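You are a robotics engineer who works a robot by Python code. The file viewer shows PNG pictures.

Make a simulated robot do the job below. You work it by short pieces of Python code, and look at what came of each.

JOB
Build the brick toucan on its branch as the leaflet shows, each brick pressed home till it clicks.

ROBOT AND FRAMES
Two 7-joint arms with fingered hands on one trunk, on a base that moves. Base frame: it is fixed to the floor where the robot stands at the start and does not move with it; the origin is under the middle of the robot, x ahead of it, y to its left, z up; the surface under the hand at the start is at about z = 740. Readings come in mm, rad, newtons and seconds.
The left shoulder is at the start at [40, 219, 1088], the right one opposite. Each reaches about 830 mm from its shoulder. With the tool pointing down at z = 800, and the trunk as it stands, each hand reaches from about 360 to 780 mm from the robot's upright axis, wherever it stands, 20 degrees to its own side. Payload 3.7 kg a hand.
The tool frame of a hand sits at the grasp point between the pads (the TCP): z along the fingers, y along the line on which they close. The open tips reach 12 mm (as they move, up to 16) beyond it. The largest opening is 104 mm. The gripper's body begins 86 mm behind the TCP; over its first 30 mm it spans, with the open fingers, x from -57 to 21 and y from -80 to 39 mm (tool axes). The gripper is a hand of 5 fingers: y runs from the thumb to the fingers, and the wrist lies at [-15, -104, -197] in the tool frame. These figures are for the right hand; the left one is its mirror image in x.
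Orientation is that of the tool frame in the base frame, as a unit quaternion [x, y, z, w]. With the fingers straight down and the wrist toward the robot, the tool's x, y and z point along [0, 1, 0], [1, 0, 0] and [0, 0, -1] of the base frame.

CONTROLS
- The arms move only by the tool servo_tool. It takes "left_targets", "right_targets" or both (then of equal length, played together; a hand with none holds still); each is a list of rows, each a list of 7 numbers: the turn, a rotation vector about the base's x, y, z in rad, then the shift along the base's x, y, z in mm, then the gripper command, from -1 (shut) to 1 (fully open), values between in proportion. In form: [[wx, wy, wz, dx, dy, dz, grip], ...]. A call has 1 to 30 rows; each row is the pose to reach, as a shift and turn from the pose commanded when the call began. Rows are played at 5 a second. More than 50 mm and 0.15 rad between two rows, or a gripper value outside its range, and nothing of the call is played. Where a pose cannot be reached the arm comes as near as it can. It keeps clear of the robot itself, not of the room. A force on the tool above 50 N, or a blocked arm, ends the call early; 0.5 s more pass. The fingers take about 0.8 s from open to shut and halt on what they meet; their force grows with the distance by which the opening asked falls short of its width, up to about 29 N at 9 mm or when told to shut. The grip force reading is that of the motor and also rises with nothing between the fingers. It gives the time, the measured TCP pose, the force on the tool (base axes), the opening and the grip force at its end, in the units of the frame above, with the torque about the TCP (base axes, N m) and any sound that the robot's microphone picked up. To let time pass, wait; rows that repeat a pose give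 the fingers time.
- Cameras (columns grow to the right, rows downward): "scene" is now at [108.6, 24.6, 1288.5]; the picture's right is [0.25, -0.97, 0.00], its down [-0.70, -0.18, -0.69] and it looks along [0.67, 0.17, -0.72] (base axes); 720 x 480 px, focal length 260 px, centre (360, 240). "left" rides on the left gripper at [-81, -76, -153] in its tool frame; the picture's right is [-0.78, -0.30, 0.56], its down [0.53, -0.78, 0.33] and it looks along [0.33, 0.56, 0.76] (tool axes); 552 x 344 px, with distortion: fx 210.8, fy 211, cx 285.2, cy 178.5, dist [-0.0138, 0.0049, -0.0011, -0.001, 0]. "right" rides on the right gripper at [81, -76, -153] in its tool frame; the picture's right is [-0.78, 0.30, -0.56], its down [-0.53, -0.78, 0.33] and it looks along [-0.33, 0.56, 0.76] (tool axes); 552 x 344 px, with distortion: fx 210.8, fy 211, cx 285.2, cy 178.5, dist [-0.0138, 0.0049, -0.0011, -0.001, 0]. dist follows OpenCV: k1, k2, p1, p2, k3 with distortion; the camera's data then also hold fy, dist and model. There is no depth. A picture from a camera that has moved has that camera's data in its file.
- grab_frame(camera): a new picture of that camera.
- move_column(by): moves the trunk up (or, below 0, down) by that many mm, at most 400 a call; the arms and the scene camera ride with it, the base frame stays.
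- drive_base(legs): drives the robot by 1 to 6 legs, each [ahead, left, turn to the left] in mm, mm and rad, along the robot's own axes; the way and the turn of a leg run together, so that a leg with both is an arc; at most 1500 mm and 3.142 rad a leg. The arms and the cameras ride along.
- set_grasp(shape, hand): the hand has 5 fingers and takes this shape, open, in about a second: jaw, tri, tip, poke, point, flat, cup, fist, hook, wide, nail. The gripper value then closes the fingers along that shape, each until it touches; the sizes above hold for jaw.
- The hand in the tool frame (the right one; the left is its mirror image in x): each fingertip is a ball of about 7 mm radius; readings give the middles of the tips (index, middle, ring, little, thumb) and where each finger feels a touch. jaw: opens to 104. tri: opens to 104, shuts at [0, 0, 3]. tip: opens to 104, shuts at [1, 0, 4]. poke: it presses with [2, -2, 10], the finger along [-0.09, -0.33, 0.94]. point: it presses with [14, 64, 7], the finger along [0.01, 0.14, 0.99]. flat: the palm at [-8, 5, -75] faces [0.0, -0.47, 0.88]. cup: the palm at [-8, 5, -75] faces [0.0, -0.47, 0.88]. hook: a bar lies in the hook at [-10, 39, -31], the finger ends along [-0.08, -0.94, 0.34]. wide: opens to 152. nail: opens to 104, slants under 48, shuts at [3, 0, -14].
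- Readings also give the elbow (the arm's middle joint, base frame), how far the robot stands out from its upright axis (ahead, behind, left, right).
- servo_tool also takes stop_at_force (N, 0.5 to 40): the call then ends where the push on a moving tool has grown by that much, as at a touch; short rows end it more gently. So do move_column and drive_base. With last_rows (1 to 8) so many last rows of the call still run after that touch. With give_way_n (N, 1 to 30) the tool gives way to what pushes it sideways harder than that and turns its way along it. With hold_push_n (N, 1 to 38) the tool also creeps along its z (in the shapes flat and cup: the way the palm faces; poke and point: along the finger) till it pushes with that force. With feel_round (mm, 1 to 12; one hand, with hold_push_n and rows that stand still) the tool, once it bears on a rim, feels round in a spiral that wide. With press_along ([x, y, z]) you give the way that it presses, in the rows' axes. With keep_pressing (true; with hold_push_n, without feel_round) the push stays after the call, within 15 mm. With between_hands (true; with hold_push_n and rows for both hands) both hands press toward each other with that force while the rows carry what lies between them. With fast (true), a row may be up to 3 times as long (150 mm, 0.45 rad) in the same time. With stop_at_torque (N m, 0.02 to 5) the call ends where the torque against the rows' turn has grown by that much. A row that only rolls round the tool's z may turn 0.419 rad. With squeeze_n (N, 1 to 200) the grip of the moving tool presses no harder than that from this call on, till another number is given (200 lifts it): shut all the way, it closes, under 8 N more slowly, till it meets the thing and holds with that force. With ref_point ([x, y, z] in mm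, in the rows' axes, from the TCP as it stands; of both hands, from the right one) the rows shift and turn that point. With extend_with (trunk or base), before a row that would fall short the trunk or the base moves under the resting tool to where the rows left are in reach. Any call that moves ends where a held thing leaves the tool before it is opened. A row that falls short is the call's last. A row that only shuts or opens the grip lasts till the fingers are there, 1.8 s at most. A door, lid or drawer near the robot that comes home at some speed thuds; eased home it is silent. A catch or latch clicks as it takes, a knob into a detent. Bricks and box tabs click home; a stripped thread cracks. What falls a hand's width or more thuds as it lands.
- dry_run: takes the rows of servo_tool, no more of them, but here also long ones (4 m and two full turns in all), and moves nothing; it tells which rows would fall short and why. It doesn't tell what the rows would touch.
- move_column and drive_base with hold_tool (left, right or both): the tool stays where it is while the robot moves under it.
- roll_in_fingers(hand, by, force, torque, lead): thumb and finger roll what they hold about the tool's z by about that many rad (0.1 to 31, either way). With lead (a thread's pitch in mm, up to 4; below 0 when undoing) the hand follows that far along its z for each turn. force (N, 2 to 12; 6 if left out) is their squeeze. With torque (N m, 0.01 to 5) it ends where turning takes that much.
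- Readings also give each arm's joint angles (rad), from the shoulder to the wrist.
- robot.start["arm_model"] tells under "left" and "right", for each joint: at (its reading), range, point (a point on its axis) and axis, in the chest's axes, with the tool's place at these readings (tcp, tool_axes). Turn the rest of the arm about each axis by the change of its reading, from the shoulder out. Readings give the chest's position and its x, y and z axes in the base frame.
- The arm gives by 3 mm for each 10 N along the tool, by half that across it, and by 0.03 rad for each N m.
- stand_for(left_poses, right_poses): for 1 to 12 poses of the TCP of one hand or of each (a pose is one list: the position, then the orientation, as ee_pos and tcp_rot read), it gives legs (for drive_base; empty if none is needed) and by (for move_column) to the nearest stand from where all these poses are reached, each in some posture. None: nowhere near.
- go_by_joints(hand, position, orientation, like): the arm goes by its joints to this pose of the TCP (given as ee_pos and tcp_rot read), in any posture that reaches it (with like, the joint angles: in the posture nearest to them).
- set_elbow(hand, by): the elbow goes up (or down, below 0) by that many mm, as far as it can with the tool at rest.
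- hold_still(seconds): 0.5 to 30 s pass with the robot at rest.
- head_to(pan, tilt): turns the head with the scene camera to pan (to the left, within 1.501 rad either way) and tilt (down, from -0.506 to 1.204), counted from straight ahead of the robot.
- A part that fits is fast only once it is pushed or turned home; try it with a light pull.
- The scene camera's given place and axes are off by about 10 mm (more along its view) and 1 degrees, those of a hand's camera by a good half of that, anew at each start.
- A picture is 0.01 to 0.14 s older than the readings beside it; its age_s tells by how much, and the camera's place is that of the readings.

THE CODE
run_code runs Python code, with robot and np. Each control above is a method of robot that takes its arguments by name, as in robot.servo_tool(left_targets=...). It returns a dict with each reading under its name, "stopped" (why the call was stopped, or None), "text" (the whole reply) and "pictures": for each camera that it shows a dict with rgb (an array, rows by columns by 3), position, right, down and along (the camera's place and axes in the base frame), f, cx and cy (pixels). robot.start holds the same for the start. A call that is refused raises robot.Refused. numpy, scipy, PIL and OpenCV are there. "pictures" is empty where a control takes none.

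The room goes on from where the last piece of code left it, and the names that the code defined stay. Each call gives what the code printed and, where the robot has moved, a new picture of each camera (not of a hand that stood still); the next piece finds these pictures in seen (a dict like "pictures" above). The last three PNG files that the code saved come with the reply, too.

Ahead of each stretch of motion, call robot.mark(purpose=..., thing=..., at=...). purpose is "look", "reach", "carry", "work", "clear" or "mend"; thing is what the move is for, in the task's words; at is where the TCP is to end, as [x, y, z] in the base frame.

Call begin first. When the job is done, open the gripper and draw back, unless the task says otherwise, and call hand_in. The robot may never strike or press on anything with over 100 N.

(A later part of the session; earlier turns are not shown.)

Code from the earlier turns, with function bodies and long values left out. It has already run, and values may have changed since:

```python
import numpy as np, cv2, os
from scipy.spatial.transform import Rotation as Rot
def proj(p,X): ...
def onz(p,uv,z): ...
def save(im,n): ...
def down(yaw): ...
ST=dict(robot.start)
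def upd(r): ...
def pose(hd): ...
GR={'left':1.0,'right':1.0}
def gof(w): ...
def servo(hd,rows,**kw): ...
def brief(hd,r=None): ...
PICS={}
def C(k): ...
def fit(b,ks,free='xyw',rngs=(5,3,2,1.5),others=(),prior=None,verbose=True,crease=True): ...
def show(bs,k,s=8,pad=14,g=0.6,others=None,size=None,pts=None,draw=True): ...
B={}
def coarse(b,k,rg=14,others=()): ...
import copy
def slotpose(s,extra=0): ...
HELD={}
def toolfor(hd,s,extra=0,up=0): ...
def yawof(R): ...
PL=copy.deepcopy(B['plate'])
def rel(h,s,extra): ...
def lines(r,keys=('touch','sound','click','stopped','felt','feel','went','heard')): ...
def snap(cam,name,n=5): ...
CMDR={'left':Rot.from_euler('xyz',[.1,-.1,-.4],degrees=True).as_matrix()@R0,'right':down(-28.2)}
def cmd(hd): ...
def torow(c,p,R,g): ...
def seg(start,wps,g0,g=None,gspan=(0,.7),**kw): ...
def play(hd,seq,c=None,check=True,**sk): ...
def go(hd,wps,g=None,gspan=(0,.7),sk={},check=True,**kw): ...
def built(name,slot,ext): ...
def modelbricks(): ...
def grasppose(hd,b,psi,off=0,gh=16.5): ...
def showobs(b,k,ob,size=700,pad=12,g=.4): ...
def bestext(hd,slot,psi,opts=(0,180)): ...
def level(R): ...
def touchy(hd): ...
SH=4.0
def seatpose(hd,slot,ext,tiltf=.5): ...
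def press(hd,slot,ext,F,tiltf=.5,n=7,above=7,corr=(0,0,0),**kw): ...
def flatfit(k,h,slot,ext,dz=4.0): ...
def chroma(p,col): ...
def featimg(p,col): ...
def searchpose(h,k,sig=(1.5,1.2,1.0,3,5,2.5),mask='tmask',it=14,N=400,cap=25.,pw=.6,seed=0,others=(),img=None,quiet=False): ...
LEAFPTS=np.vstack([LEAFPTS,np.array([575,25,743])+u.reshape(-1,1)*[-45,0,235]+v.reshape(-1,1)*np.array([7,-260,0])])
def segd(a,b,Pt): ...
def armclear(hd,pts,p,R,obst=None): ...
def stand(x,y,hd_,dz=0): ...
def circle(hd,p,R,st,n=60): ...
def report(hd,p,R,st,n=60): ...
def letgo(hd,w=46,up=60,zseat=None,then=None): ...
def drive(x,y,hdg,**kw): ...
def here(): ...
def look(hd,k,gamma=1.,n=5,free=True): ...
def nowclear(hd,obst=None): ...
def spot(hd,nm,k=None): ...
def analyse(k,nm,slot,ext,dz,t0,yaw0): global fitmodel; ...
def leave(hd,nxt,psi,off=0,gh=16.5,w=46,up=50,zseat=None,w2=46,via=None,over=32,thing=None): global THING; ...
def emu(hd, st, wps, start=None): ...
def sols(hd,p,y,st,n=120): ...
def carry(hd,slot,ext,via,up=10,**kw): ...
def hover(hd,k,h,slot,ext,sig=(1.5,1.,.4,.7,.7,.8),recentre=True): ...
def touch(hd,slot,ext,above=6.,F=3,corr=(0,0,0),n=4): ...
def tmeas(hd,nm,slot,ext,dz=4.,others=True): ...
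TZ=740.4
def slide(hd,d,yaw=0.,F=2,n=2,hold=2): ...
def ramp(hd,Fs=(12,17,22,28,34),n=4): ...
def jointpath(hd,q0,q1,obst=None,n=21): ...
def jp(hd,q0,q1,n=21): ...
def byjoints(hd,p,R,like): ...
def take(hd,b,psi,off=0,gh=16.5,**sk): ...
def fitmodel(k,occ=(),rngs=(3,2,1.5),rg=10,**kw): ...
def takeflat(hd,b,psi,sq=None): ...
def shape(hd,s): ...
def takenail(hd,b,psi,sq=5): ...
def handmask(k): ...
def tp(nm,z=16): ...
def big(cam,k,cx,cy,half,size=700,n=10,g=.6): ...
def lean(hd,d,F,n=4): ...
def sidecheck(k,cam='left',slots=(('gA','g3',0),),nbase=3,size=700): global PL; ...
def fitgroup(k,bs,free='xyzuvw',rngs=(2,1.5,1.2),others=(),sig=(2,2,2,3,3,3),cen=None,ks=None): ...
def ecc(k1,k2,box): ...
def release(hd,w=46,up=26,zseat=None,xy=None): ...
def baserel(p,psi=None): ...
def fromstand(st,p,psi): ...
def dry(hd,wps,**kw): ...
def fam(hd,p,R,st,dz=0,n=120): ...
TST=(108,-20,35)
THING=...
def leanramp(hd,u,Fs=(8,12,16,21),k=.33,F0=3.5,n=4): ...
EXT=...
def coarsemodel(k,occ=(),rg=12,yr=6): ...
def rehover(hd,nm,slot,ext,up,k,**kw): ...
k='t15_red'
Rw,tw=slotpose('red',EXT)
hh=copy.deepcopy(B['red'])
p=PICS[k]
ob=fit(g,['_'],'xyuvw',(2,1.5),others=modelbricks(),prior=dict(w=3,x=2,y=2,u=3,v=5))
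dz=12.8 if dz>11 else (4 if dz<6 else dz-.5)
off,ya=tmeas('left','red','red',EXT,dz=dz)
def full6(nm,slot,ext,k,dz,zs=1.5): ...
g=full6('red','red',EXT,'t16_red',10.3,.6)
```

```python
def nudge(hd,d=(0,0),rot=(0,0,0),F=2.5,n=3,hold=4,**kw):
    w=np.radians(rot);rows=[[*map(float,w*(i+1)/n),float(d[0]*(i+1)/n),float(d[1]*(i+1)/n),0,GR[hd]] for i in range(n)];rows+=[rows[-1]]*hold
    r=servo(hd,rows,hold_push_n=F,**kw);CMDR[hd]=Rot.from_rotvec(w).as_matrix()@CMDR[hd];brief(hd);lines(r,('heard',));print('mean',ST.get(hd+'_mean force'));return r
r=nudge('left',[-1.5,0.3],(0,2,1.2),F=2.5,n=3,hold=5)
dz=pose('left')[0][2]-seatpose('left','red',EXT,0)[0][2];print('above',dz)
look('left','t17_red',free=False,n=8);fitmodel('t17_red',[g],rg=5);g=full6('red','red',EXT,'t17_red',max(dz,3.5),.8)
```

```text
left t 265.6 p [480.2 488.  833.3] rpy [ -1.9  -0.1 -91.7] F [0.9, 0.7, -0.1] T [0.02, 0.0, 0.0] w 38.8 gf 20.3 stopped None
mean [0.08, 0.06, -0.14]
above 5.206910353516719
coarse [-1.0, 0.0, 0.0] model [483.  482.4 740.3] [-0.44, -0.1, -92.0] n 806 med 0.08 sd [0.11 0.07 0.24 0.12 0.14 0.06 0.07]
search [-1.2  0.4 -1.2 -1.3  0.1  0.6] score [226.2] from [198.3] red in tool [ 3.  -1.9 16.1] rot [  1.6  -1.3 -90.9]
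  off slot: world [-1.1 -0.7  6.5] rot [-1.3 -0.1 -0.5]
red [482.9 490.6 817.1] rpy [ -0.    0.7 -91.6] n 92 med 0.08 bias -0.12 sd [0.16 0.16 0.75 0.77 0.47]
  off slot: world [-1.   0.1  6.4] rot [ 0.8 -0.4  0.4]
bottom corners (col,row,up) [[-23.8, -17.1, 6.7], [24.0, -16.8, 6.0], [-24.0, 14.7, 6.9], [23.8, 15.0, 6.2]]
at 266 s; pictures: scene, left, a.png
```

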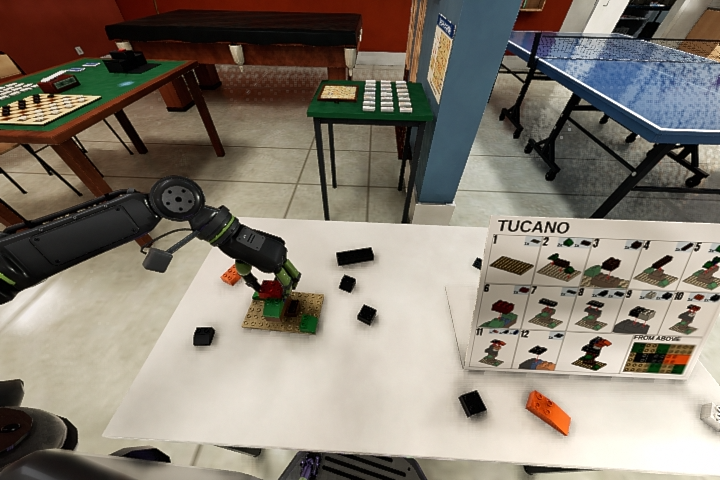

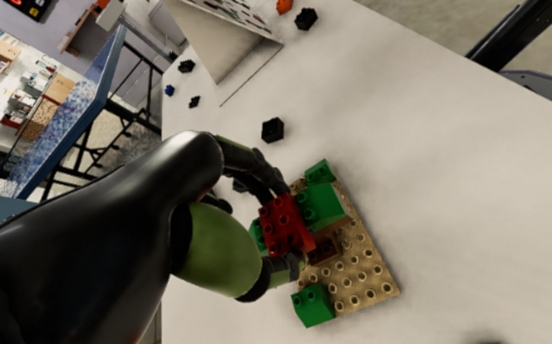

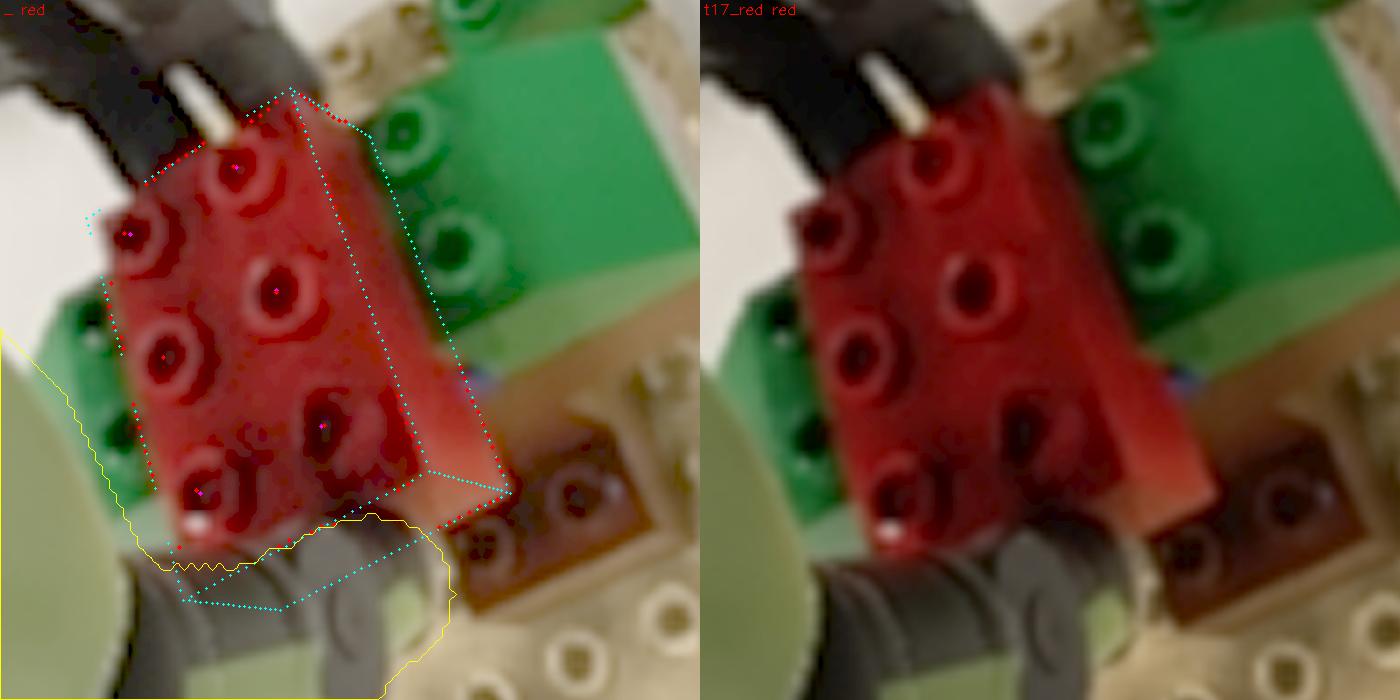

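```python
r=nudge('left',[0.8,0.4],(0,-1.2,0),F=3.5,n=2,hold=4)
off,ya=tmeas('left','red','red',EXT,dz=4);print(off,ya)
```

```text
left t 267.1 p [480.6 488.9 831.6] rpy [ -0.6  -0.  -91.7] F [-0.4, 0.1, 3.0] T [0.0, 0.01, -0.01] w 38.8 gf 19.9 stopped None
mean [-0.21, 0.32, 2.71]
coarse [0.0, -1.0, 0.0] model [483.  481.9 740.9] [-0.47, 0.1, -91.89] n 804 med 0.09 sd [0.12 0.07 0.24 0.12 0.18 0.06 0.07]
t17_red off [-1.25  0.1 ] [-1.21  0.27] yaw -1.2 -0.8 tcp over seat 20.2 red in tool [ 2.2 -1.2 16.2] rot [  0.1   0.1 -90.9]
[-1.23128558  0.18324008] -0.9894672977002398
at 267 s; pictures: scene, a.png
```

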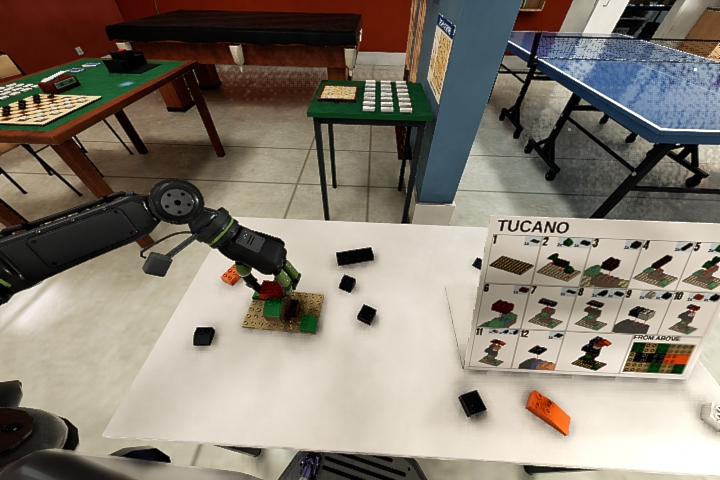

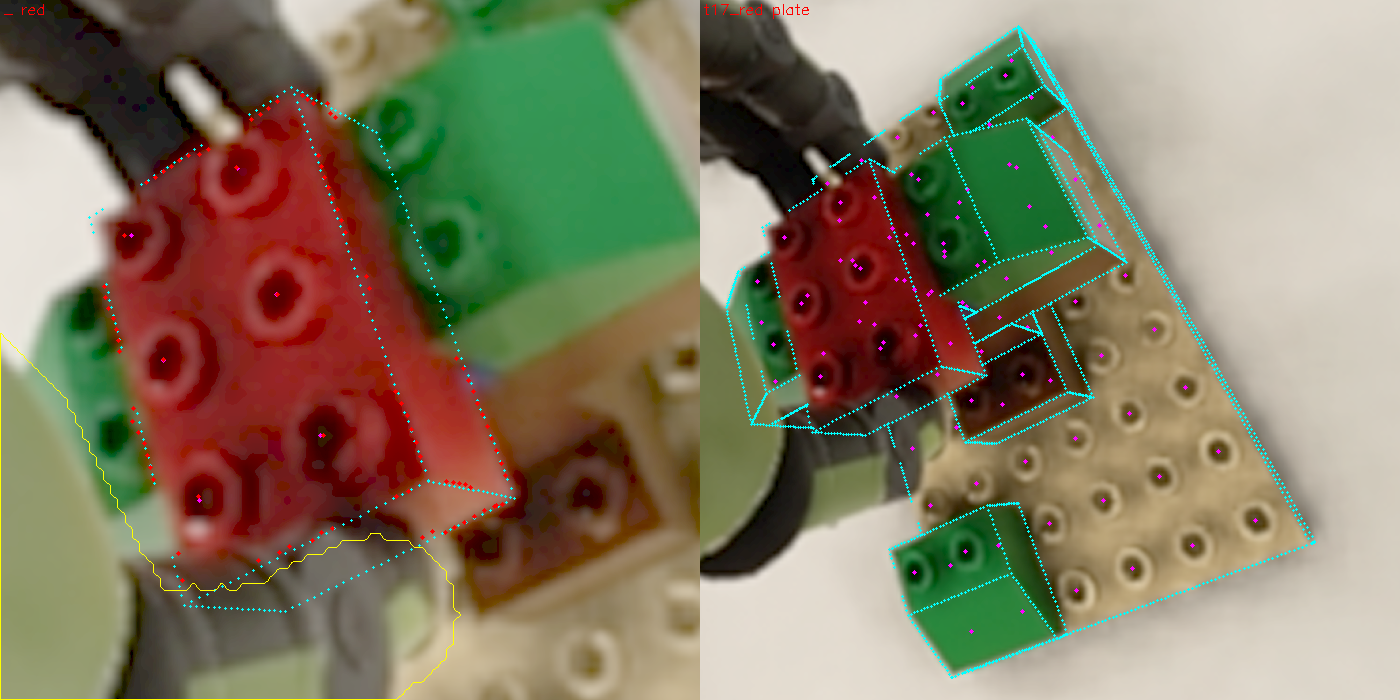

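```python
r=ramp('left',(12,18,24),4)
```

```text
left t 268.1 p [482.1 488.6 828.1] rpy [ -0.6  -0.  -91.7] F [-2.8, -0.5, 8.7] T [-0.08, 0.04, -0.07] w 38.7 gf 20.0 stopped None
    left_touch: [[-9.2, 23.2, 3.8], [9.4, 23.0, 3.8], -, -, [-0.1, -25.0, 3.6]]
left t 269.1 p [481.3 487.6 827.3] rpy [ -0.5  -0.2 -91.7] F [0.3, 1.5, 19.0] T [0.02, -0.01, -0.01] w 39.7 gf 19.9 stopped None
    left_touch: [[-8.6, 21.9, 4.0], [9.7, 21.7, 3.8], -, -, [0.0, -25.5, 3.4]]
    heard: click
at 269 s; pictures: scene, left
```

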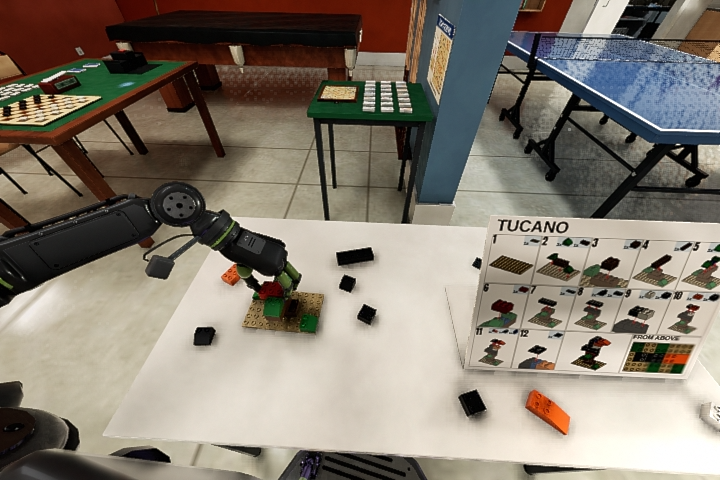

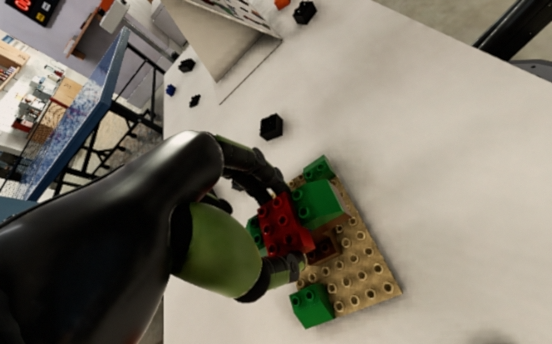

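```python
built('red','red',EXT)
c,seq,s0=release('left',62,zseat=828.5)
robot.mark(purpose='clear',thing=THING,at=(s0[0]+[0,0,70]).tolist())
r=play('left',seq,c)
r=upd(robot.move_column(by=70));brief('left');brief('right');print(ST['chest position'],cmd('left')[0],cmd('right')[0])
look('left','m6');fitmodel('m6',rg=6);save(show([PL]+modelbricks(),'m6',size=800,pad=8,draw=False),'a.png')
```

```text
left t 271.2 p [480.7 488.4 829.5] rpy [ -0.8  -0.  -91.7] F [0.0, -0.4, 0.0] T [-0.02, -0.02, 0.02] w 62.0 gf 0.1 stopped None
left t 272.6 p [481.5 487.8 897.6] rpy [ -0.9  -0.  -91.8] F [-0.1, -0.6, 0.2] T [-0.02, -0.05, -0.05] w 62.0 gf 0.0 stopped None
right t 272.6 p [ 360.3 -196.2 1053.7] rpy [ -0.5   0.3 -90.7] F [0.0, -0.9, 0.1] T [0.03, 0.0, 0.0] w 46.0 gf 0.0 stopped None
[90.4, 298.5, 1154.8] [481.11166816 488.1286505  899.22306765] [ 359.54639696 -196.93560851 1055.03333333]
read-cmd [ 0.4 -0.3 -1.6] [ 0.03  0.12 -0.3 ]
coarse [1.0, 0.0, 0.0] model [483.3 482.5 741.9] [0.05, -0.0, -91.8] n 1153 med 0.09 sd [0.12 0.08 0.3  0.07 0.09 0.06 0.06]
at 273 s; pictures: scene, right, left, a.png
```

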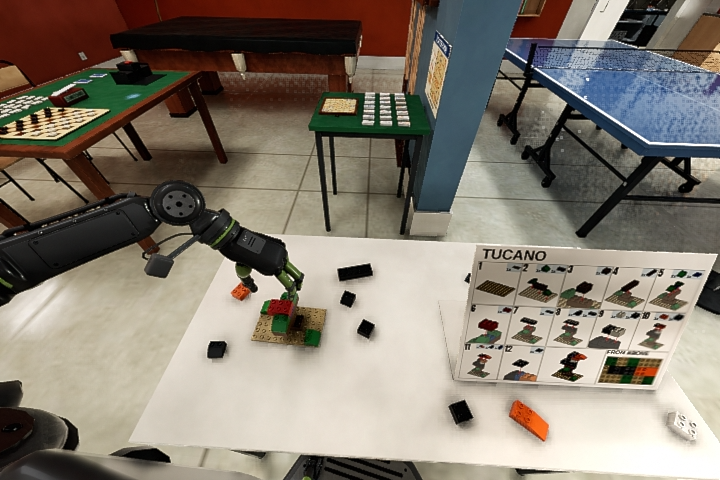

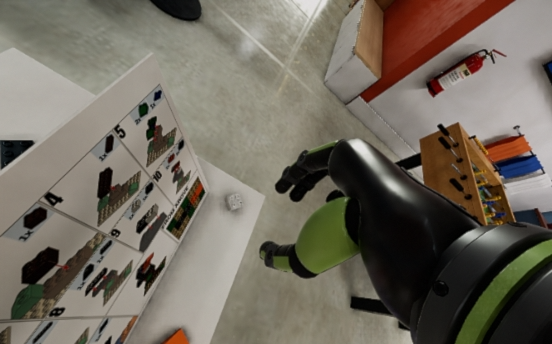

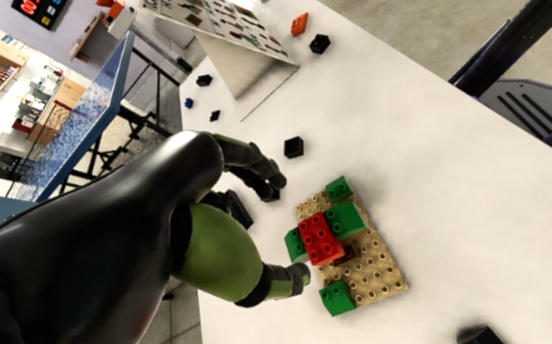

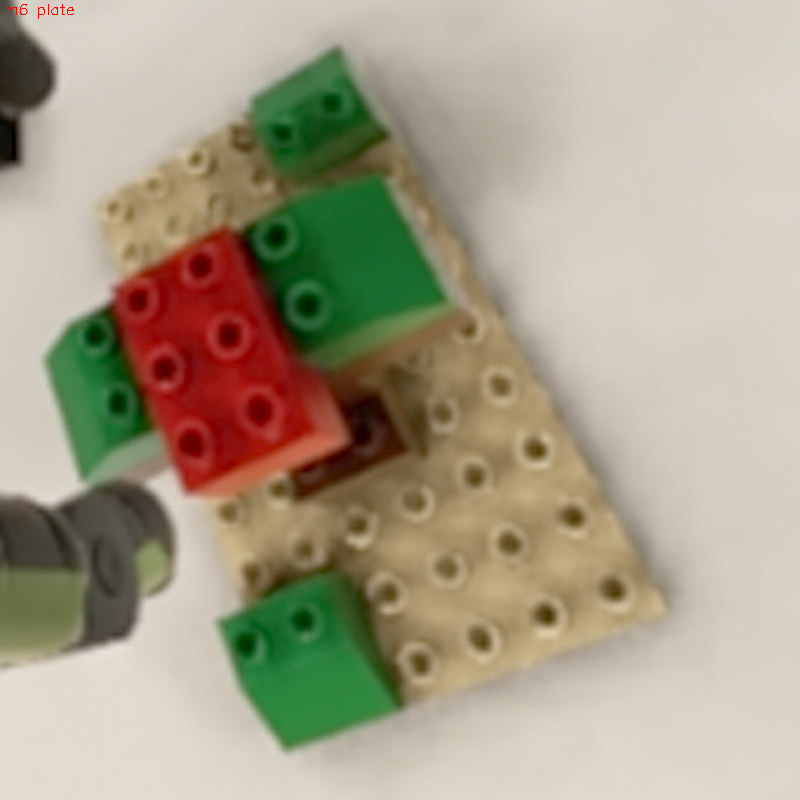

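```python
def towerpts():
    P_=[]
    for b in modelbricks(): P_.append(b.V@b.R.T+b.t);P_.append(np.c_[b.studs,np.full(len(b.studs),b.h+SH)]@b.R.T+b.t)
    return np.vstack(P_)
PL.set(483.3,482.3,TZ,-91.8)
THING='black 2x6 brick';b=B['k26'];psi=b.yaw+90;gp,R=grasppose('left',b,psi,8,16.5);robot.mark(purpose='reach',thing=THING,at=gp.tolist())
r=go('left',[(np.array([590,390,880.]),down(-25)),(gp+[0,0,66],R),(gp+[0,0,32],R)],g=gof(46),gspan=(.2,.8),vmax=38,acc=12,blend=22)
b=spot('left','k26');print(b.t,b.yaw);nowclear('left',towerpts())
```

```text
left t 277.3 p [648.6 328.8 789.4] rpy [ 0.3  0.  15.4] F [0.5, -0.8, 0.8] T [-0.03, 0.02, 0.0] w 45.6 gf 0.1 stopped None
read-cmd [-0.7 -0.4  0.3] [ 0.23  0.11 -0.16]
k26 [646.6 336.7 740.4] rpy [  0.    0.  -73.8] n 190 med 0.08 bias -0.51 sd [0.09 0.13 0.15]
    was [645.1 337.  740.4] -74.5
[646.58512922 336.71287672 740.4       ] -73.80094682335698
elbow [400.6, 570.6, 949.5] {'up': 81, 'fore': 63, 'wrist': 148, 'hand': 130, 'cam': 199} [ 0.757  0.384 -0.974  1.607  0.192 -1.604  1.302]
at 277 s; pictures: scene, left, a.png
```

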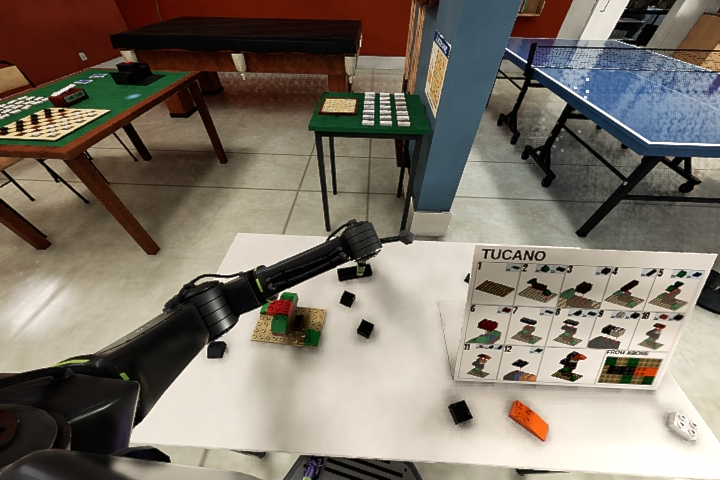

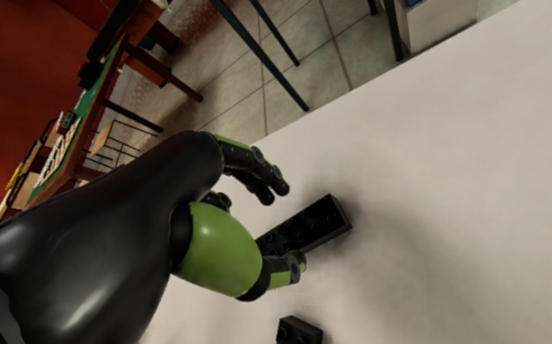

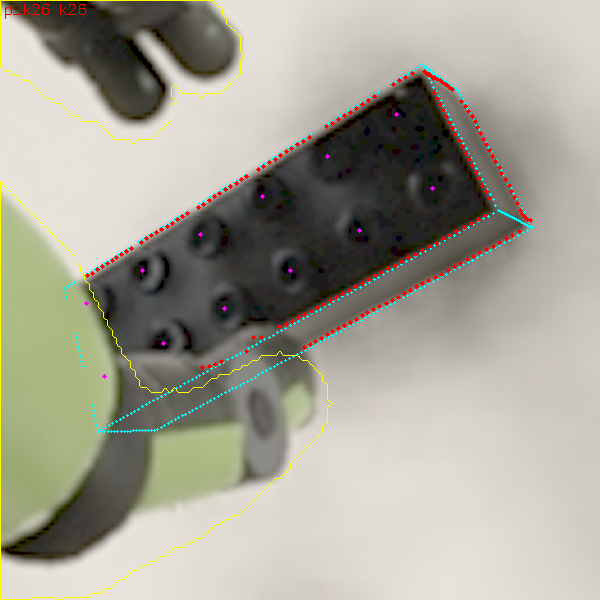

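```python
B['k26']=b;psi=b.yaw+90
H=take('left',b,psi,8,16.5,squeeze_n=22);print(HELD['left'][1]);nowclear('left',towerpts())
if H is not None and ST['left_width']>18 and ST['left_finger_force']>12:
    c=cmd('left');EXT=bestext('left','k26',0);pS,RS=toolfor('left','k26',EXT,0);print(EXT,pS,yawof(RS));EXTL=EXT
    robot.mark(purpose='carry',thing=THING,at=pS.tolist())
    hp=fromstand((0,330,0),[pS[0],pS[1],915],yawof(RS)[2])
    r=go('left',[(c[0]+[0,0,70],c[1]),hp],vmax=36,acc=11,blend=25);nowclear('left',towerpts())
snap('scene','lfS',6);snap('right','lfR',6)
def dots(k,P_,s=2):
    im=cv2.resize(PICS[k]['rgb'],None,fx=s,fy=s,interpolation=cv2.INTER_CUBIC);cam=C(k)
    for w in P_:
        if (w-cam['position'])@cam['along']>20:
            q=(proj(cam,w)+.5)*s
            if np.isfinite(q).all() and abs(q).max()<5000: cv2.circle(im,(int(q[0]),int(q[1])),1,(255,0,255),-1)
    return im
print(LEAFPTS.shape,LEAFPTS.max(0),LEAFPTS.min(0))
save(dots('lfS',LEAFPTS[LEAFPTS[:,2]>990])[400:900,800:1440],'a.png');save(dots('lfR',LEAFPTS[LEAFPTS[:,2]>990]),'b.png')
```

```text
left t 279.1 p [649.2 329.8 757.2] rpy [-0.1  0.2 16.4] F [0.7, 0.4, -0.5] T [-0.05, -0.05, 0.04] w 45.6 gf 0.0 stopped None
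read-cmd [-1.2  0.1  0.1] [-0.18  0.14  0.15]
k26 [647.2 337.9 740.3] rpy [  0.    0.  -73.8] n 161 med 0.07 bias -0.28 sd [0.16 0.14 0.28]
k26 in tool [ 8.8 -0.7 16.8] rot [1.000e-01 0.000e+00 1.799e+02]
left t 280.4 p [649.4 330.  757.6] rpy [-0.1  0.2 16.4] F [0.1, -0.9, -0.1] T [0.01, -0.04, -0.02] w 26.9 gf 22.5 stopped None
    left_touch: [[-9.2, 14.7, 4.0], [9.7, 15.2, 3.1], -, -, [0.1, -16.0, 3.1]]
[ 8.7641812  -1.7        16.75766224]
elbow [392.7, 566.1, 936.1] {'up': 76, 'fore': 48, 'wrist': 132, 'hand': 121, 'cam': 180} [ 0.717  0.367 -0.984  1.538  0.154 -1.529  1.33 ]
0 [485.22644371 489.47885006 846.75766224] [ 0.   0.  -1.8]
left t 282.9 p [597.7 361.2 914.5] rpy [  0.2  -0.1 -12.8] F [0.2, -0.2, -1.0] T [-0.01, 0.03, 0.0] w 24.2 gf 21.9 stopped None
    left_touch: [[-8.7, 14.3, 4.5], [8.1, 15.8, 3.3], -, -, [-0.4, -16.3, 2.8]]
elbow [405.5, 651.3, 997.1] {'up': 160, 'fore': 151, 'wrist': 204, 'hand': 126, 'cam': 247} [ 0.843  0.667 -0.829  2.063  0.599 -1.642  0.911]
(1984, 3) [ 582.  112. 1008.] [ 383. -321.  743.]
at 283 s; pictures: scene, left, a.png, b.png
```

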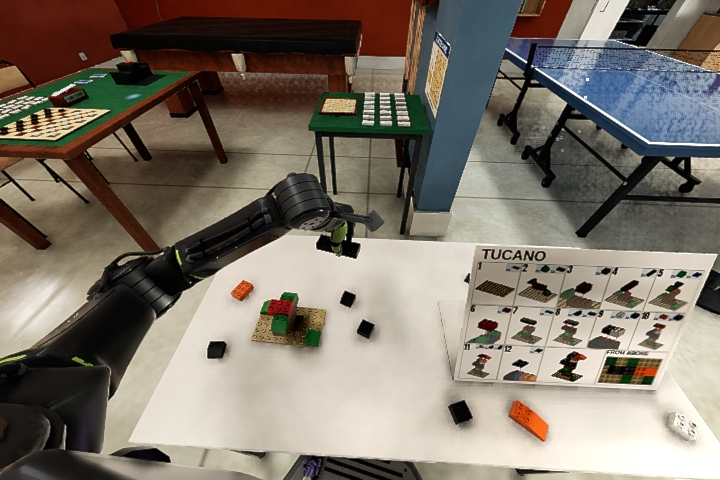

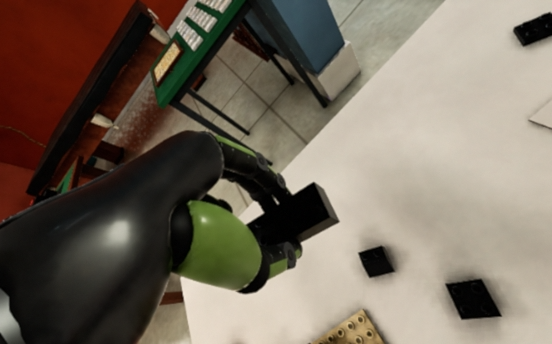

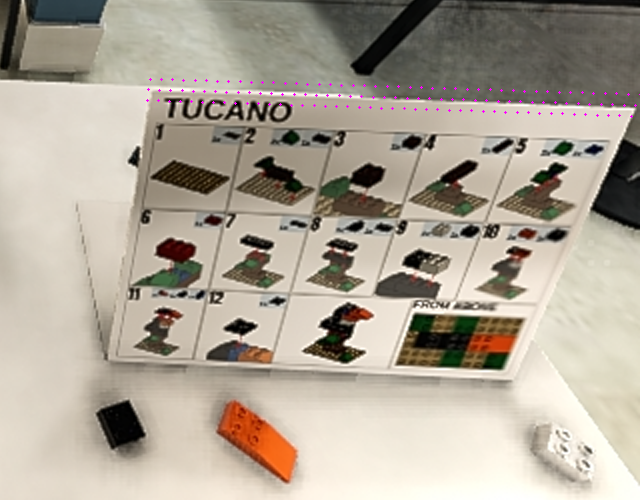

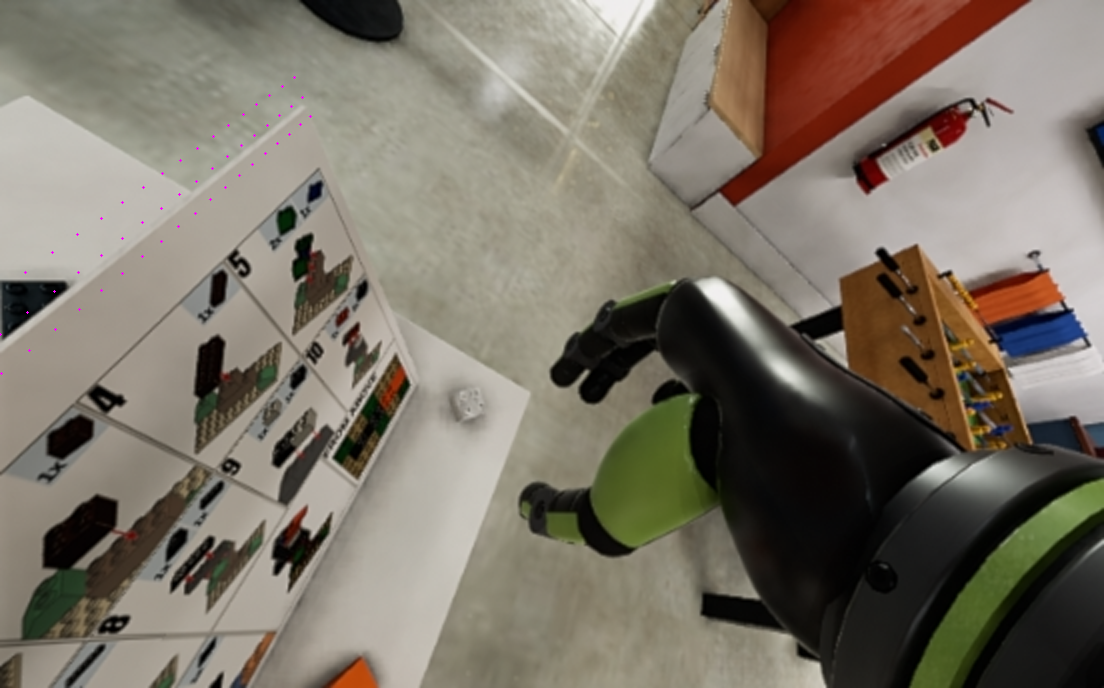

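```python
def handclear(hd,p,R,Pt=None):
    Pt=LEAFPTS if Pt is None else Pt;sg=-1 if hd=='left' else 1;T=lambda v:p+R@(np.array(v,float)*[sg,1,1])
    return round(min(segd(T([-15,-104,-197]),T([-17,-40,-115]),Pt)-45,segd(T([5,10,-75]),T([-40,10,-75]),Pt)-30,segd(T([0,40,-30]),T([0,25,0]),Pt)-18,segd(T([0,-45,-70]),T([0,-30,0]),Pt)-18,segd(T([85,-85,-165]),T([10,-95,-175]),Pt)-28))
DN=[([690,-180,985],-70),([690,-190,900],-112),([672,-195,835],-136),([657,-197,790],-140)]
print(dry('right',[fromstand(TST,p_,y_) for p_,y_ in DN+[([653,-197,757],-140)]])['text'].split('\n')[0])
seq=seg((np.array([650,-170,1055.]),down(-45)),[(np.array(p_,float),down(y_)) for p_,y_ in DN],0,vmax=30,acc=10,blend=30)
print([handclear('right',p_,R_) for p_,R_,g_ in seq])
for p_,y_ in DN: print(p_,fam('right',np.array(p_,float),down(y_),TST,68))
print(ST['stands out'],ST['right_joint angles'])
```

```text
every row is in reach
[73, 76, 83, 89, 83, 78, 72, 68, 67, 68, 70, 74, 69, 62, 54, 44, 38, 36]
[690, -180, 985] 1208:139(q3 -2.1 q6 1.97) 1208:139(q3 -2.1 q6 1.97) 1208:139(q3 -2.1 q6 1.97) 1210:141(q3 -2.1 q6 1.96) 1211:142(q3 -2.2 q6 1.96) q4 1.91
[690, -190, 900] 1166:94(q3 -1.9 q6 1.97) 1166:94(q3 -1.9 q6 1.97) 1206:122(q3 -2.3 q6 1.81) 1231:131(q3 -2.5 q6 1.71) 1231:131(q3 -2.5 q6 1.71) q4 1.57
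[672, -195, 835] 1105:33(q3 -1.5 q6 1.97) 1105:33(q3 -1.5 q6 1.97) 1152:72(q3 -2.0 q6 1.78) 1177:91(q3 -2.3 q6 1.68) 1199:106(q3 -2.5 q6 1.58) q4 1.41
[657, -197, 790] 1061:-13(q3 -1.2 q6 1.97) 1096:18(q3 -1.6 q6 1.83) 1150:61(q3 -2.2 q6 1.61) 1176:80(q3 -2.5 q6 1.49) 1178:82(q3 -2.5 q6 1.47) q4 1.39
[547.0, 348.0, 479.0, 598.0] [2.508, 1.346, -2.25, 2.162, -1.857, 1.995, -1.14]
at 283 s; pictures: scene
```

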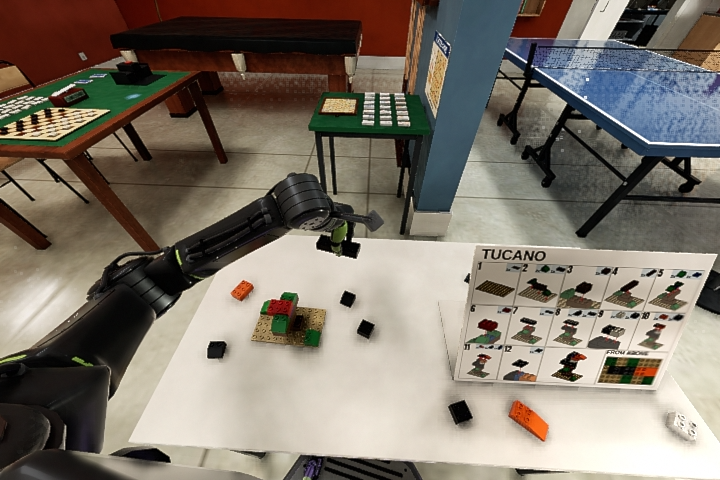

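```python
TST=(106,5,33)
print(dry('right',[fromstand(TST,p_,y_) for p_,y_ in DN+[([653,-197,757],-140)]])['text'].split('\n')[0])
robot.mark(purpose='reach',thing='black 2x4 brick',at=[653.,-197.,757.])
r=drive(*TST);nowclear('right');nowclear('left',towerpts())
```

```text
every row is in reach
base 104.5 6.8 32.7 stopped None
left t 285.7 p [431.3 400.3 913.8] rpy [ 0.3  0.  30.8] F [-0.1, -0.1, -1.0] T [0.02, 0.02, 0.05] w 24.1 gf 21.9 stopped None
right t 285.7 p [ 643.7 -168.5 1053.6] rpy [ -0.2   0.4 -47.3] F [-0.5, 0.0, -0.3] T [0.02, -0.04, 0.01] w 46.0 gf 0.0 stopped None
elbow [474.1, -381.7, 1219.3] {'up': 171, 'fore': 172, 'wrist': 155, 'hand': 67, 'cam': 197} [ 2.508  1.347 -2.25   2.162 -1.859  1.995 -1.14 ]
elbow [91.9, 477.0, 996.7] {'up': 326, 'fore': 273, 'wrist': 227, 'hand': 83, 'cam': 280} [ 0.843  0.665 -0.831  2.063  0.597 -1.642  0.911]
at 286 s; pictures: scene, right, left
```

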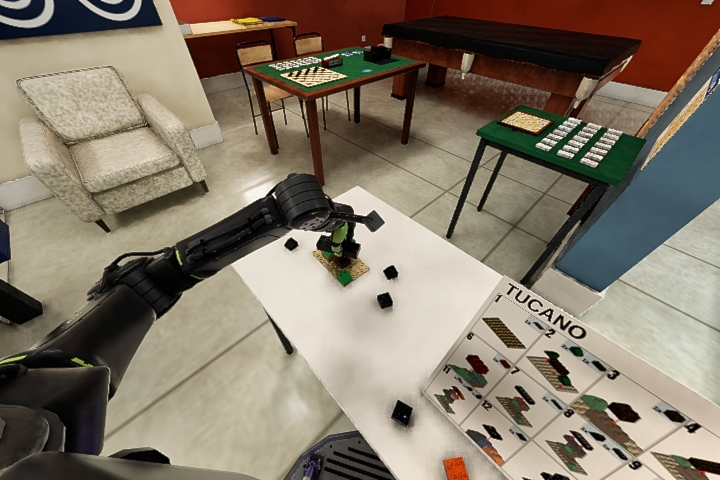

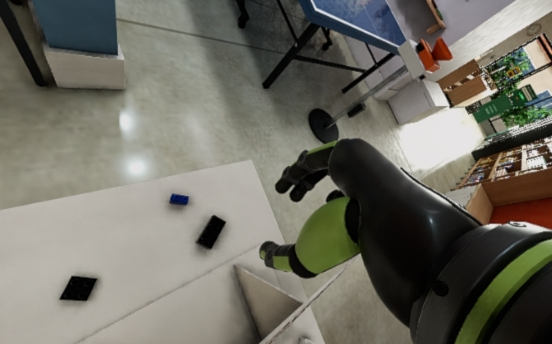

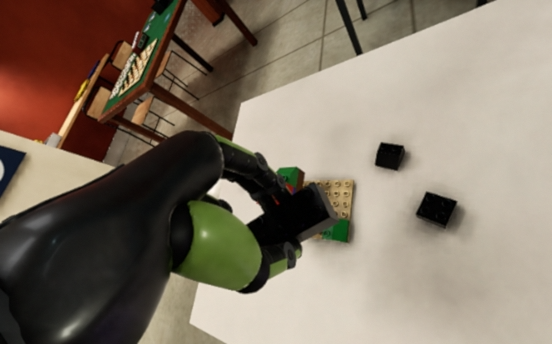

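```python
look('right','bk2',n=10);outs=[]
for nm in('k24','blue12','kp'):
    k='bk2';b=copy.deepcopy(B[nm]);sh=coarse(b,k,8);b.t[:2]=onz(C(k),proj(C(k),b.t+[0,0,b.h/2])+sh,TZ+b.h/2)[:2]
    ob=fit(b,[k],rngs=(3,2,1.5));outs.append(show([b],k,size=400,pad=6));print('   was',B[nm].t.round(1),B[nm].yaw);B[nm]=b
save(np.hstack(outs),'a.png')
THING='black 2x4 brick';b=B['k24'];psi=b.yaw+90-360;gp,R=grasppose('right',b,psi,0,16.5);print(gp,psi)
if abs(psi+140)<8 and np.linalg.norm(gp[:2]-[653,-197])<15:
    r=go('right',[(np.array([690,-180,985.]),down(-70)),(np.array([690,-190,905.]),down(-110)),(gp+[18,2,90],down(psi+5))],vmax=32,acc=10,blend=30);nowclear('right')
```

```text
read-cmd [ 0.6 -0.7 -1.1] [ 0.2   0.45 -0.01]
k24 [ 657.4 -199.   740.4] rpy [  0.    0.  129.8] n 214 med 0.18 bias -0.34 sd [0.13 0.16 0.38]
   was [ 653.  -197.   740.4] 130.22109061520723
blue12 [ 742.3 -159.2  740.4] rpy [ 0.   0.  62.6] n 113 med 0.17 bias -0.17 sd [0.17 0.18 1.16]
   was [ 738.  -159.   740.4] 46.99999999999999
kp [649.3   9.6 740.4] rpy [  0.    0.  145.8] n 142 med 0.08 bias -0.34 sd [0.09 0.09 0.46]
   was [646.5   8.  740.4] 144.0
[ 655.68389579 -200.38137415  756.9       ] -140.23056522121624
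right t 289.3 p [ 673.7 -198.2  846.8] rpy [-1.000e-01  1.000e-01 -1.353e+02] F [0.2, -0.2, -0.2] T [0.0, 0.01, 0.04] w 46.0 gf 0.1 stopped None
    left_touch: [[-9.2, 14.4, 4.1], [8.5, 15.2, 4.2], -, -, [-0.3, -15.8, 2.0]]
elbow [543.7, -290.8, 1178.9] {'up': 107, 'fore': 89, 'wrist': 114, 'hand': 61, 'cam': 170} [ 1.759  1.073 -2.236  1.401 -1.353  1.74   0.038]
at 289 s; pictures: scene, right, a.png
```

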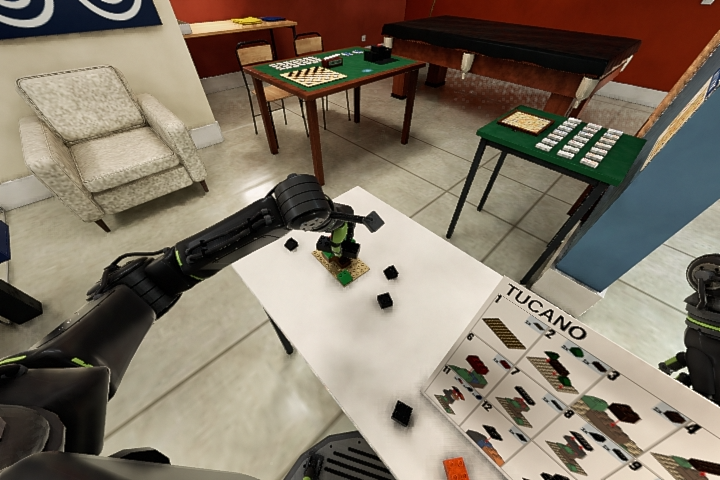

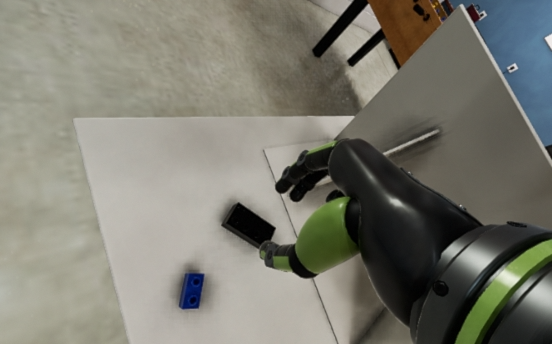

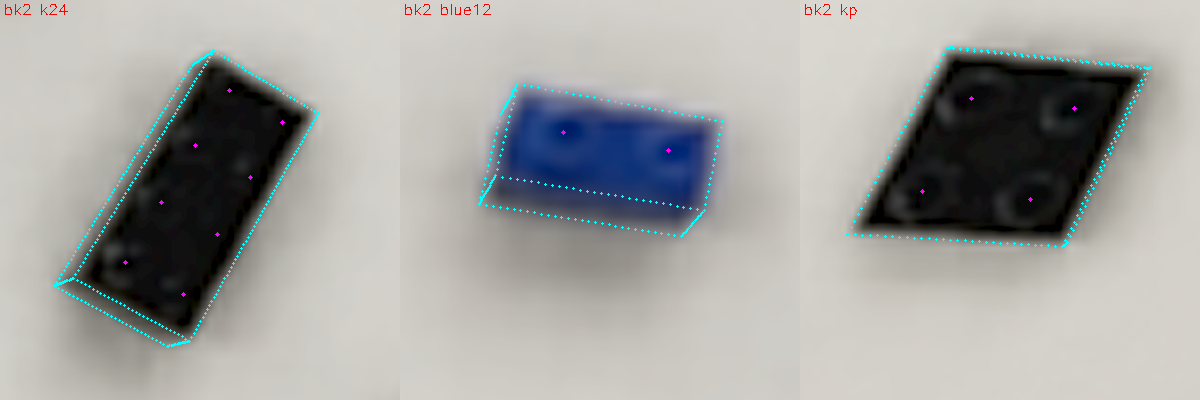

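```python
b=spot('right','blue12','bk3');B['blue12']=b
b=spot('right','k24','bk3');B['k24']=b
psi=b.yaw+90-360;gp,R=grasppose('right',b,psi,0,16.5);print(gp,psi)
r=go('right',[(gp+[2,0,52],R),(gp+[0,0,30],R)],vmax=20,acc=8,blend=10);nowclear('right')
b=spot('right','k24');print(b.t,b.yaw)
```

```text
read-cmd [-0.2  0.3 -0.2] [ 0.15  0.06 -0.05]
blue12 [ 743.5 -159.2  740.4] rpy [ 0.   0.  63.4] n 137 med 0.12 bias -0.35 sd [0.08 0.08 0.51]
    was [ 742.3 -159.2  740.4] 62.6
read-cmd [-0.2  0.3 -0.2] [ 0.1   0.04 -0.03]
k24 [ 659.5 -198.7  740.4] rpy [  0.    0.  130.1] n 201 med 0.09 bias -0.45 sd [0.1  0.11 0.23]
    was [ 657.4 -199.   740.4] 129.8
[ 657.83015057 -200.14538764  756.9       ] -139.9272721361307
right t 291.0 p [ 658.4 -199.4  787.7] rpy [-1.000e-01 -0.000e+00 -1.399e+02] F [0.9, 0.1, -0.3] T [-0.01, 0.01, -0.05] w 46.0 gf 0.1 stopped None
    left_touch: [[-8.7, 14.3, 3.7], [9.1, 15.2, 3.9], -, -, [0.1, -16.4, 3.4]]
elbow [543.8, -287.0, 1147.0] {'up': 75, 'fore': 53, 'wrist': 109, 'hand': 37, 'cam': 164} [ 1.587  1.054 -2.194  1.36  -1.34   1.618  0.105]
read-cmd [0.9 0.4 0.7] [0.05 0.1  0.03]
k24 [ 658.7 -200.3  740.4] rpy [  0.    0.  130.2] n 169 med 0.12 bias -0.66 sd [0.09 0.1  0.24]
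    was [ 659.5 -198.7  740.4] 130.1
[ 658.65192966 -200.34522057  740.4       ] 130.15907210837233
at 291 s; pictures: scene, right, a.png
```

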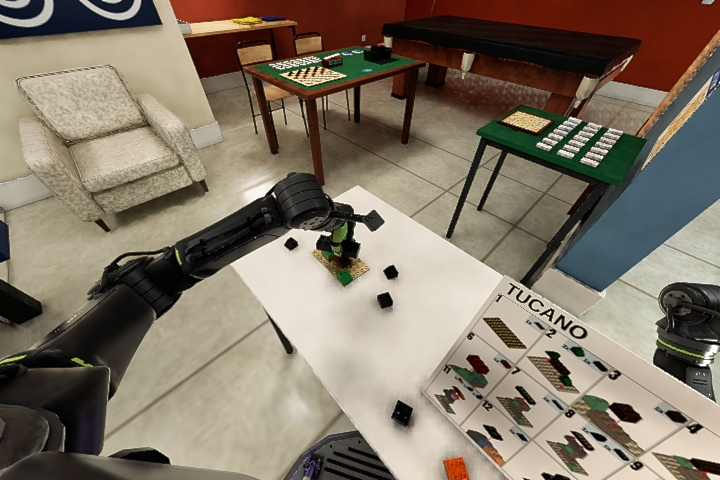

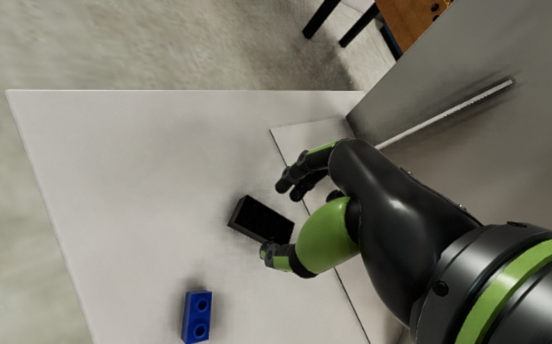

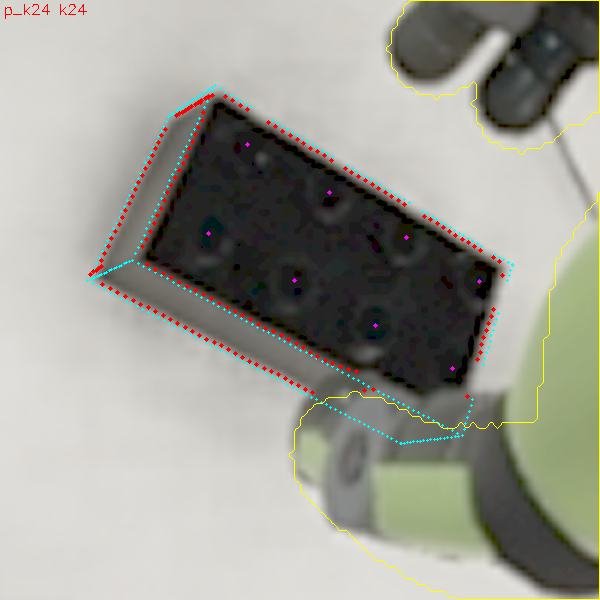

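```python
B['k24']=b;psi=b.yaw+90-360
H=take('right',b,psi,0,16.5,squeeze_n=25);print(HELD['right'][1]);nowclear('right')
if H is not None and ST['right_width']>18 and ST['right_finger_force']>12:
    c=cmd('right');EXTR=bestext('right','k24',0);pS,RS=toolfor('right','k24',EXTR,0);print(EXTR,pS,yawof(RS))
    robot.mark(purpose='carry',thing=THING,at=pS.tolist())
    r=go('right',[(c[0]+[0,0,35],c[1]),(np.array([680,-196,850.]),down(-132)),(np.array([695,-188,915.]),down(-105)),(np.array([690,-170,995.]),down(-62)),(np.array([665,-130,1062.]),down(-30))],vmax=32,acc=10,blend=25);nowclear('right')
```

```text
right t 292.7 p [ 657.1 -202.3  756.3] rpy [-1.000e-01 -0.000e+00 -1.399e+02] F [-0.6, 0.0, -1.0] T [0.03, 0.02, 0.01] w 46.0 gf 0.0 stopped None
    left_touch: [[-8.7, 14.9, 4.4], [8.8, 15.0, 4.2], -, -, [0.2, -16.2, 2.2]]
read-cmd [-0.  -0.5 -0.7] [ 0.05  0.1  -0.06]
k24 [ 657.1 -197.9  740.8] rpy [  0.    0.  129.9] n 152 med 0.08 bias -0.39 sd [0.11 0.12 0.33]
k24 in tool [-3.  -2.4 16.2] rot [ -0.    0.  179.7]
right t 294.0 p [ 657.2 -202.3  756.6] rpy [-1.000e-01 -0.000e+00 -1.399e+02] F [0.0, 1.0, 0.1] T [0.01, 0.0, -0.03] w 27.1 gf 23.0 stopped None
    left_touch: [[-9.0, 16.4, 4.0], [9.3, 14.5, 4.1], -, -, [0.6, -15.6, 2.9]]
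    right_touch: [[8.2, 11.3, 4.0], [-8.6, 11.0, 5.0], -, -, [0.0, -20.1, 2.1]]
[-2.96077085 -2.2        16.19333628]
elbow [548.5, -280.6, 1130.7] {'up': 60, 'fore': 38, 'wrist': 101, 'hand': 30, 'cam': 162} [ 1.504  1.019 -2.192  1.302 -1.337  1.552  0.084]
0 [485.59191449 485.19020622 865.39333628] [ 0.   0.  -1.8]
right t 298.5 p [ 664.8 -130.1 1060.3] rpy [  0.1   0.2 -29.8] F [0.4, 0.1, -0.4] T [0.01, 0.0, 0.04] w 21.7 gf 24.7 stopped None
    left_touch: [[-9.4, 16.4, 4.4], [8.9, 14.6, 4.1], -, -, [0.3, -16.6, 2.7]]
    right_touch: [[8.0, 13.2, 4.4], [-9.6, 14.8, 3.6], -, -, [-1.5, -17.9, 3.3]]
elbow [486.0, -369.9, 1215.3] {'up': 162, 'fore': 166, 'wrist': 161, 'hand': 85, 'cam': 203} [ 2.323  1.325 -2.044  2.129 -1.927  1.855 -1.403]
at 298 s; pictures: scene, right
```

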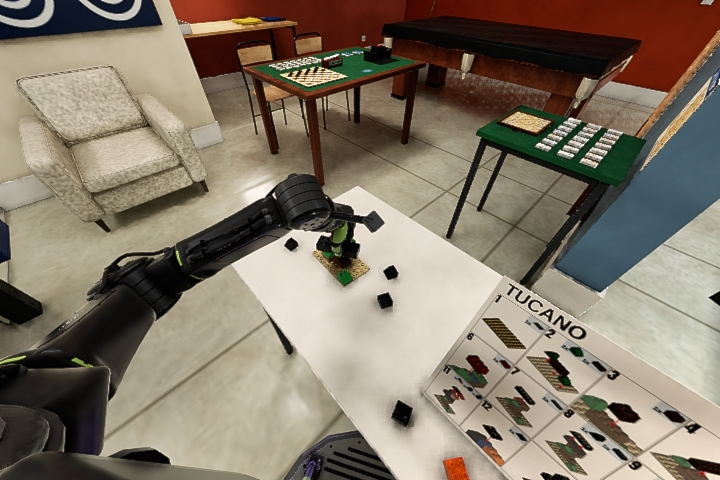

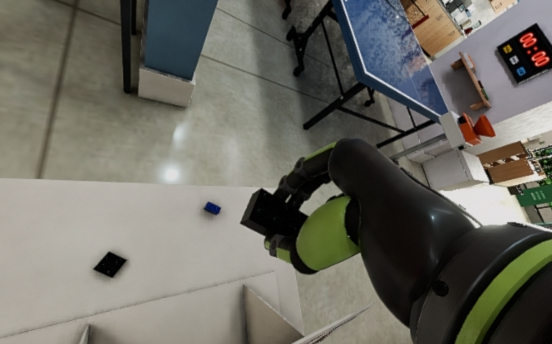

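```python
THING='black 2x6 brick';pS,RS=toolfor('left','k26',EXTL,0);robot.mark(purpose='carry',thing=THING,at=pS.tolist())
r=drive(0,330,0);nowclear('right')
if not r['stopped']:
    r=carry('left','k26',EXTL,[],up=12,top=32)
    look('left','o_k26',n=8);h=hover('left','o_k26',B['k26'],'k26',EXTL);nowclear('left',towerpts())
```

```text
base -2.4 329.4 -0.3 stopped None
left t 300.9 p [490.4 477.9 914.2] rpy [ 0.2 -0.1 -2.1] F [0.2, -0.5, -0.2] T [-0.01, -0.02, 0.01] w 23.7 gf 22.1 stopped None
right t 300.9 p [ 398.7  -94.9 1060.8] rpy [  0.2   0.5 -63. ] F [0.5, 0.4, -0.9] T [0.04, -0.04, 0.0] w 21.7 gf 25.1 stopped None
elbow [115.6, -197.1, 1215.7] {'up': 420, 'fore': 283, 'wrist': 237, 'hand': 129, 'cam': 217} [ 2.325  1.325 -2.042  2.128 -1.925  1.857 -1.403]
left t 302.3 p [483.7 489.2 858.9] rpy [ 0.2 -0.1 -2.1] F [-0.1, -0.1, -0.4] T [0.03, 0.05, -0.01] w 23.7 gf 22.7 stopped None
    left_touch: [[-8.4, 14.9, 3.8], [10.5, 14.6, 3.9], -, -, [1.9, -16.2, 3.4]]
    right_touch: [[8.5, 12.2, 4.1], [-9.0, 14.3, 4.1], -, -, [0.2, -17.5, 2.9]]
read-cmd [-1.1 -0.2  0. ] [ 0.24 -0.08 -0.31]
search [ 0.3  3.1 -0.2 -0.1 -0.6  0.1] score [208.5] from [111.2] k26 in tool [ 8.9  1.4 16.6] rot [ 1.000e-01 -6.000e-01  1.799e+02]
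k26 [486.5 498.5 842.3] rpy [  0.1  -0.5 -91.8] n 118 med 0.06 bias -0.06 sd [0.19 0.1  0.28]
k26 in tool [ 9.1  1.4 16.6] rot [ 1.000e-01 -6.000e-01 -1.798e+02]
coarse [3.0, -1.0, 0.0] model [485.8 481.1 740.6] [-0.32, -0.18, -91.86] n 845 med 0.08 sd [0.12 0.11 0.38 0.14 0.11 0.07 0.09]
  off slot: world [-0.3  1.1 12.2] rot [-0.3 -0.4  0. ]
elbow [216.5, 739.3, 973.3] {'up': 302, 'fore': 196, 'wrist': 141, 'hand': 11, 'cam': 186} [ 0.712  0.707 -0.862  2.04   0.501 -1.497  0.918]
at 302 s; pictures: scene, right, left, a.png
```

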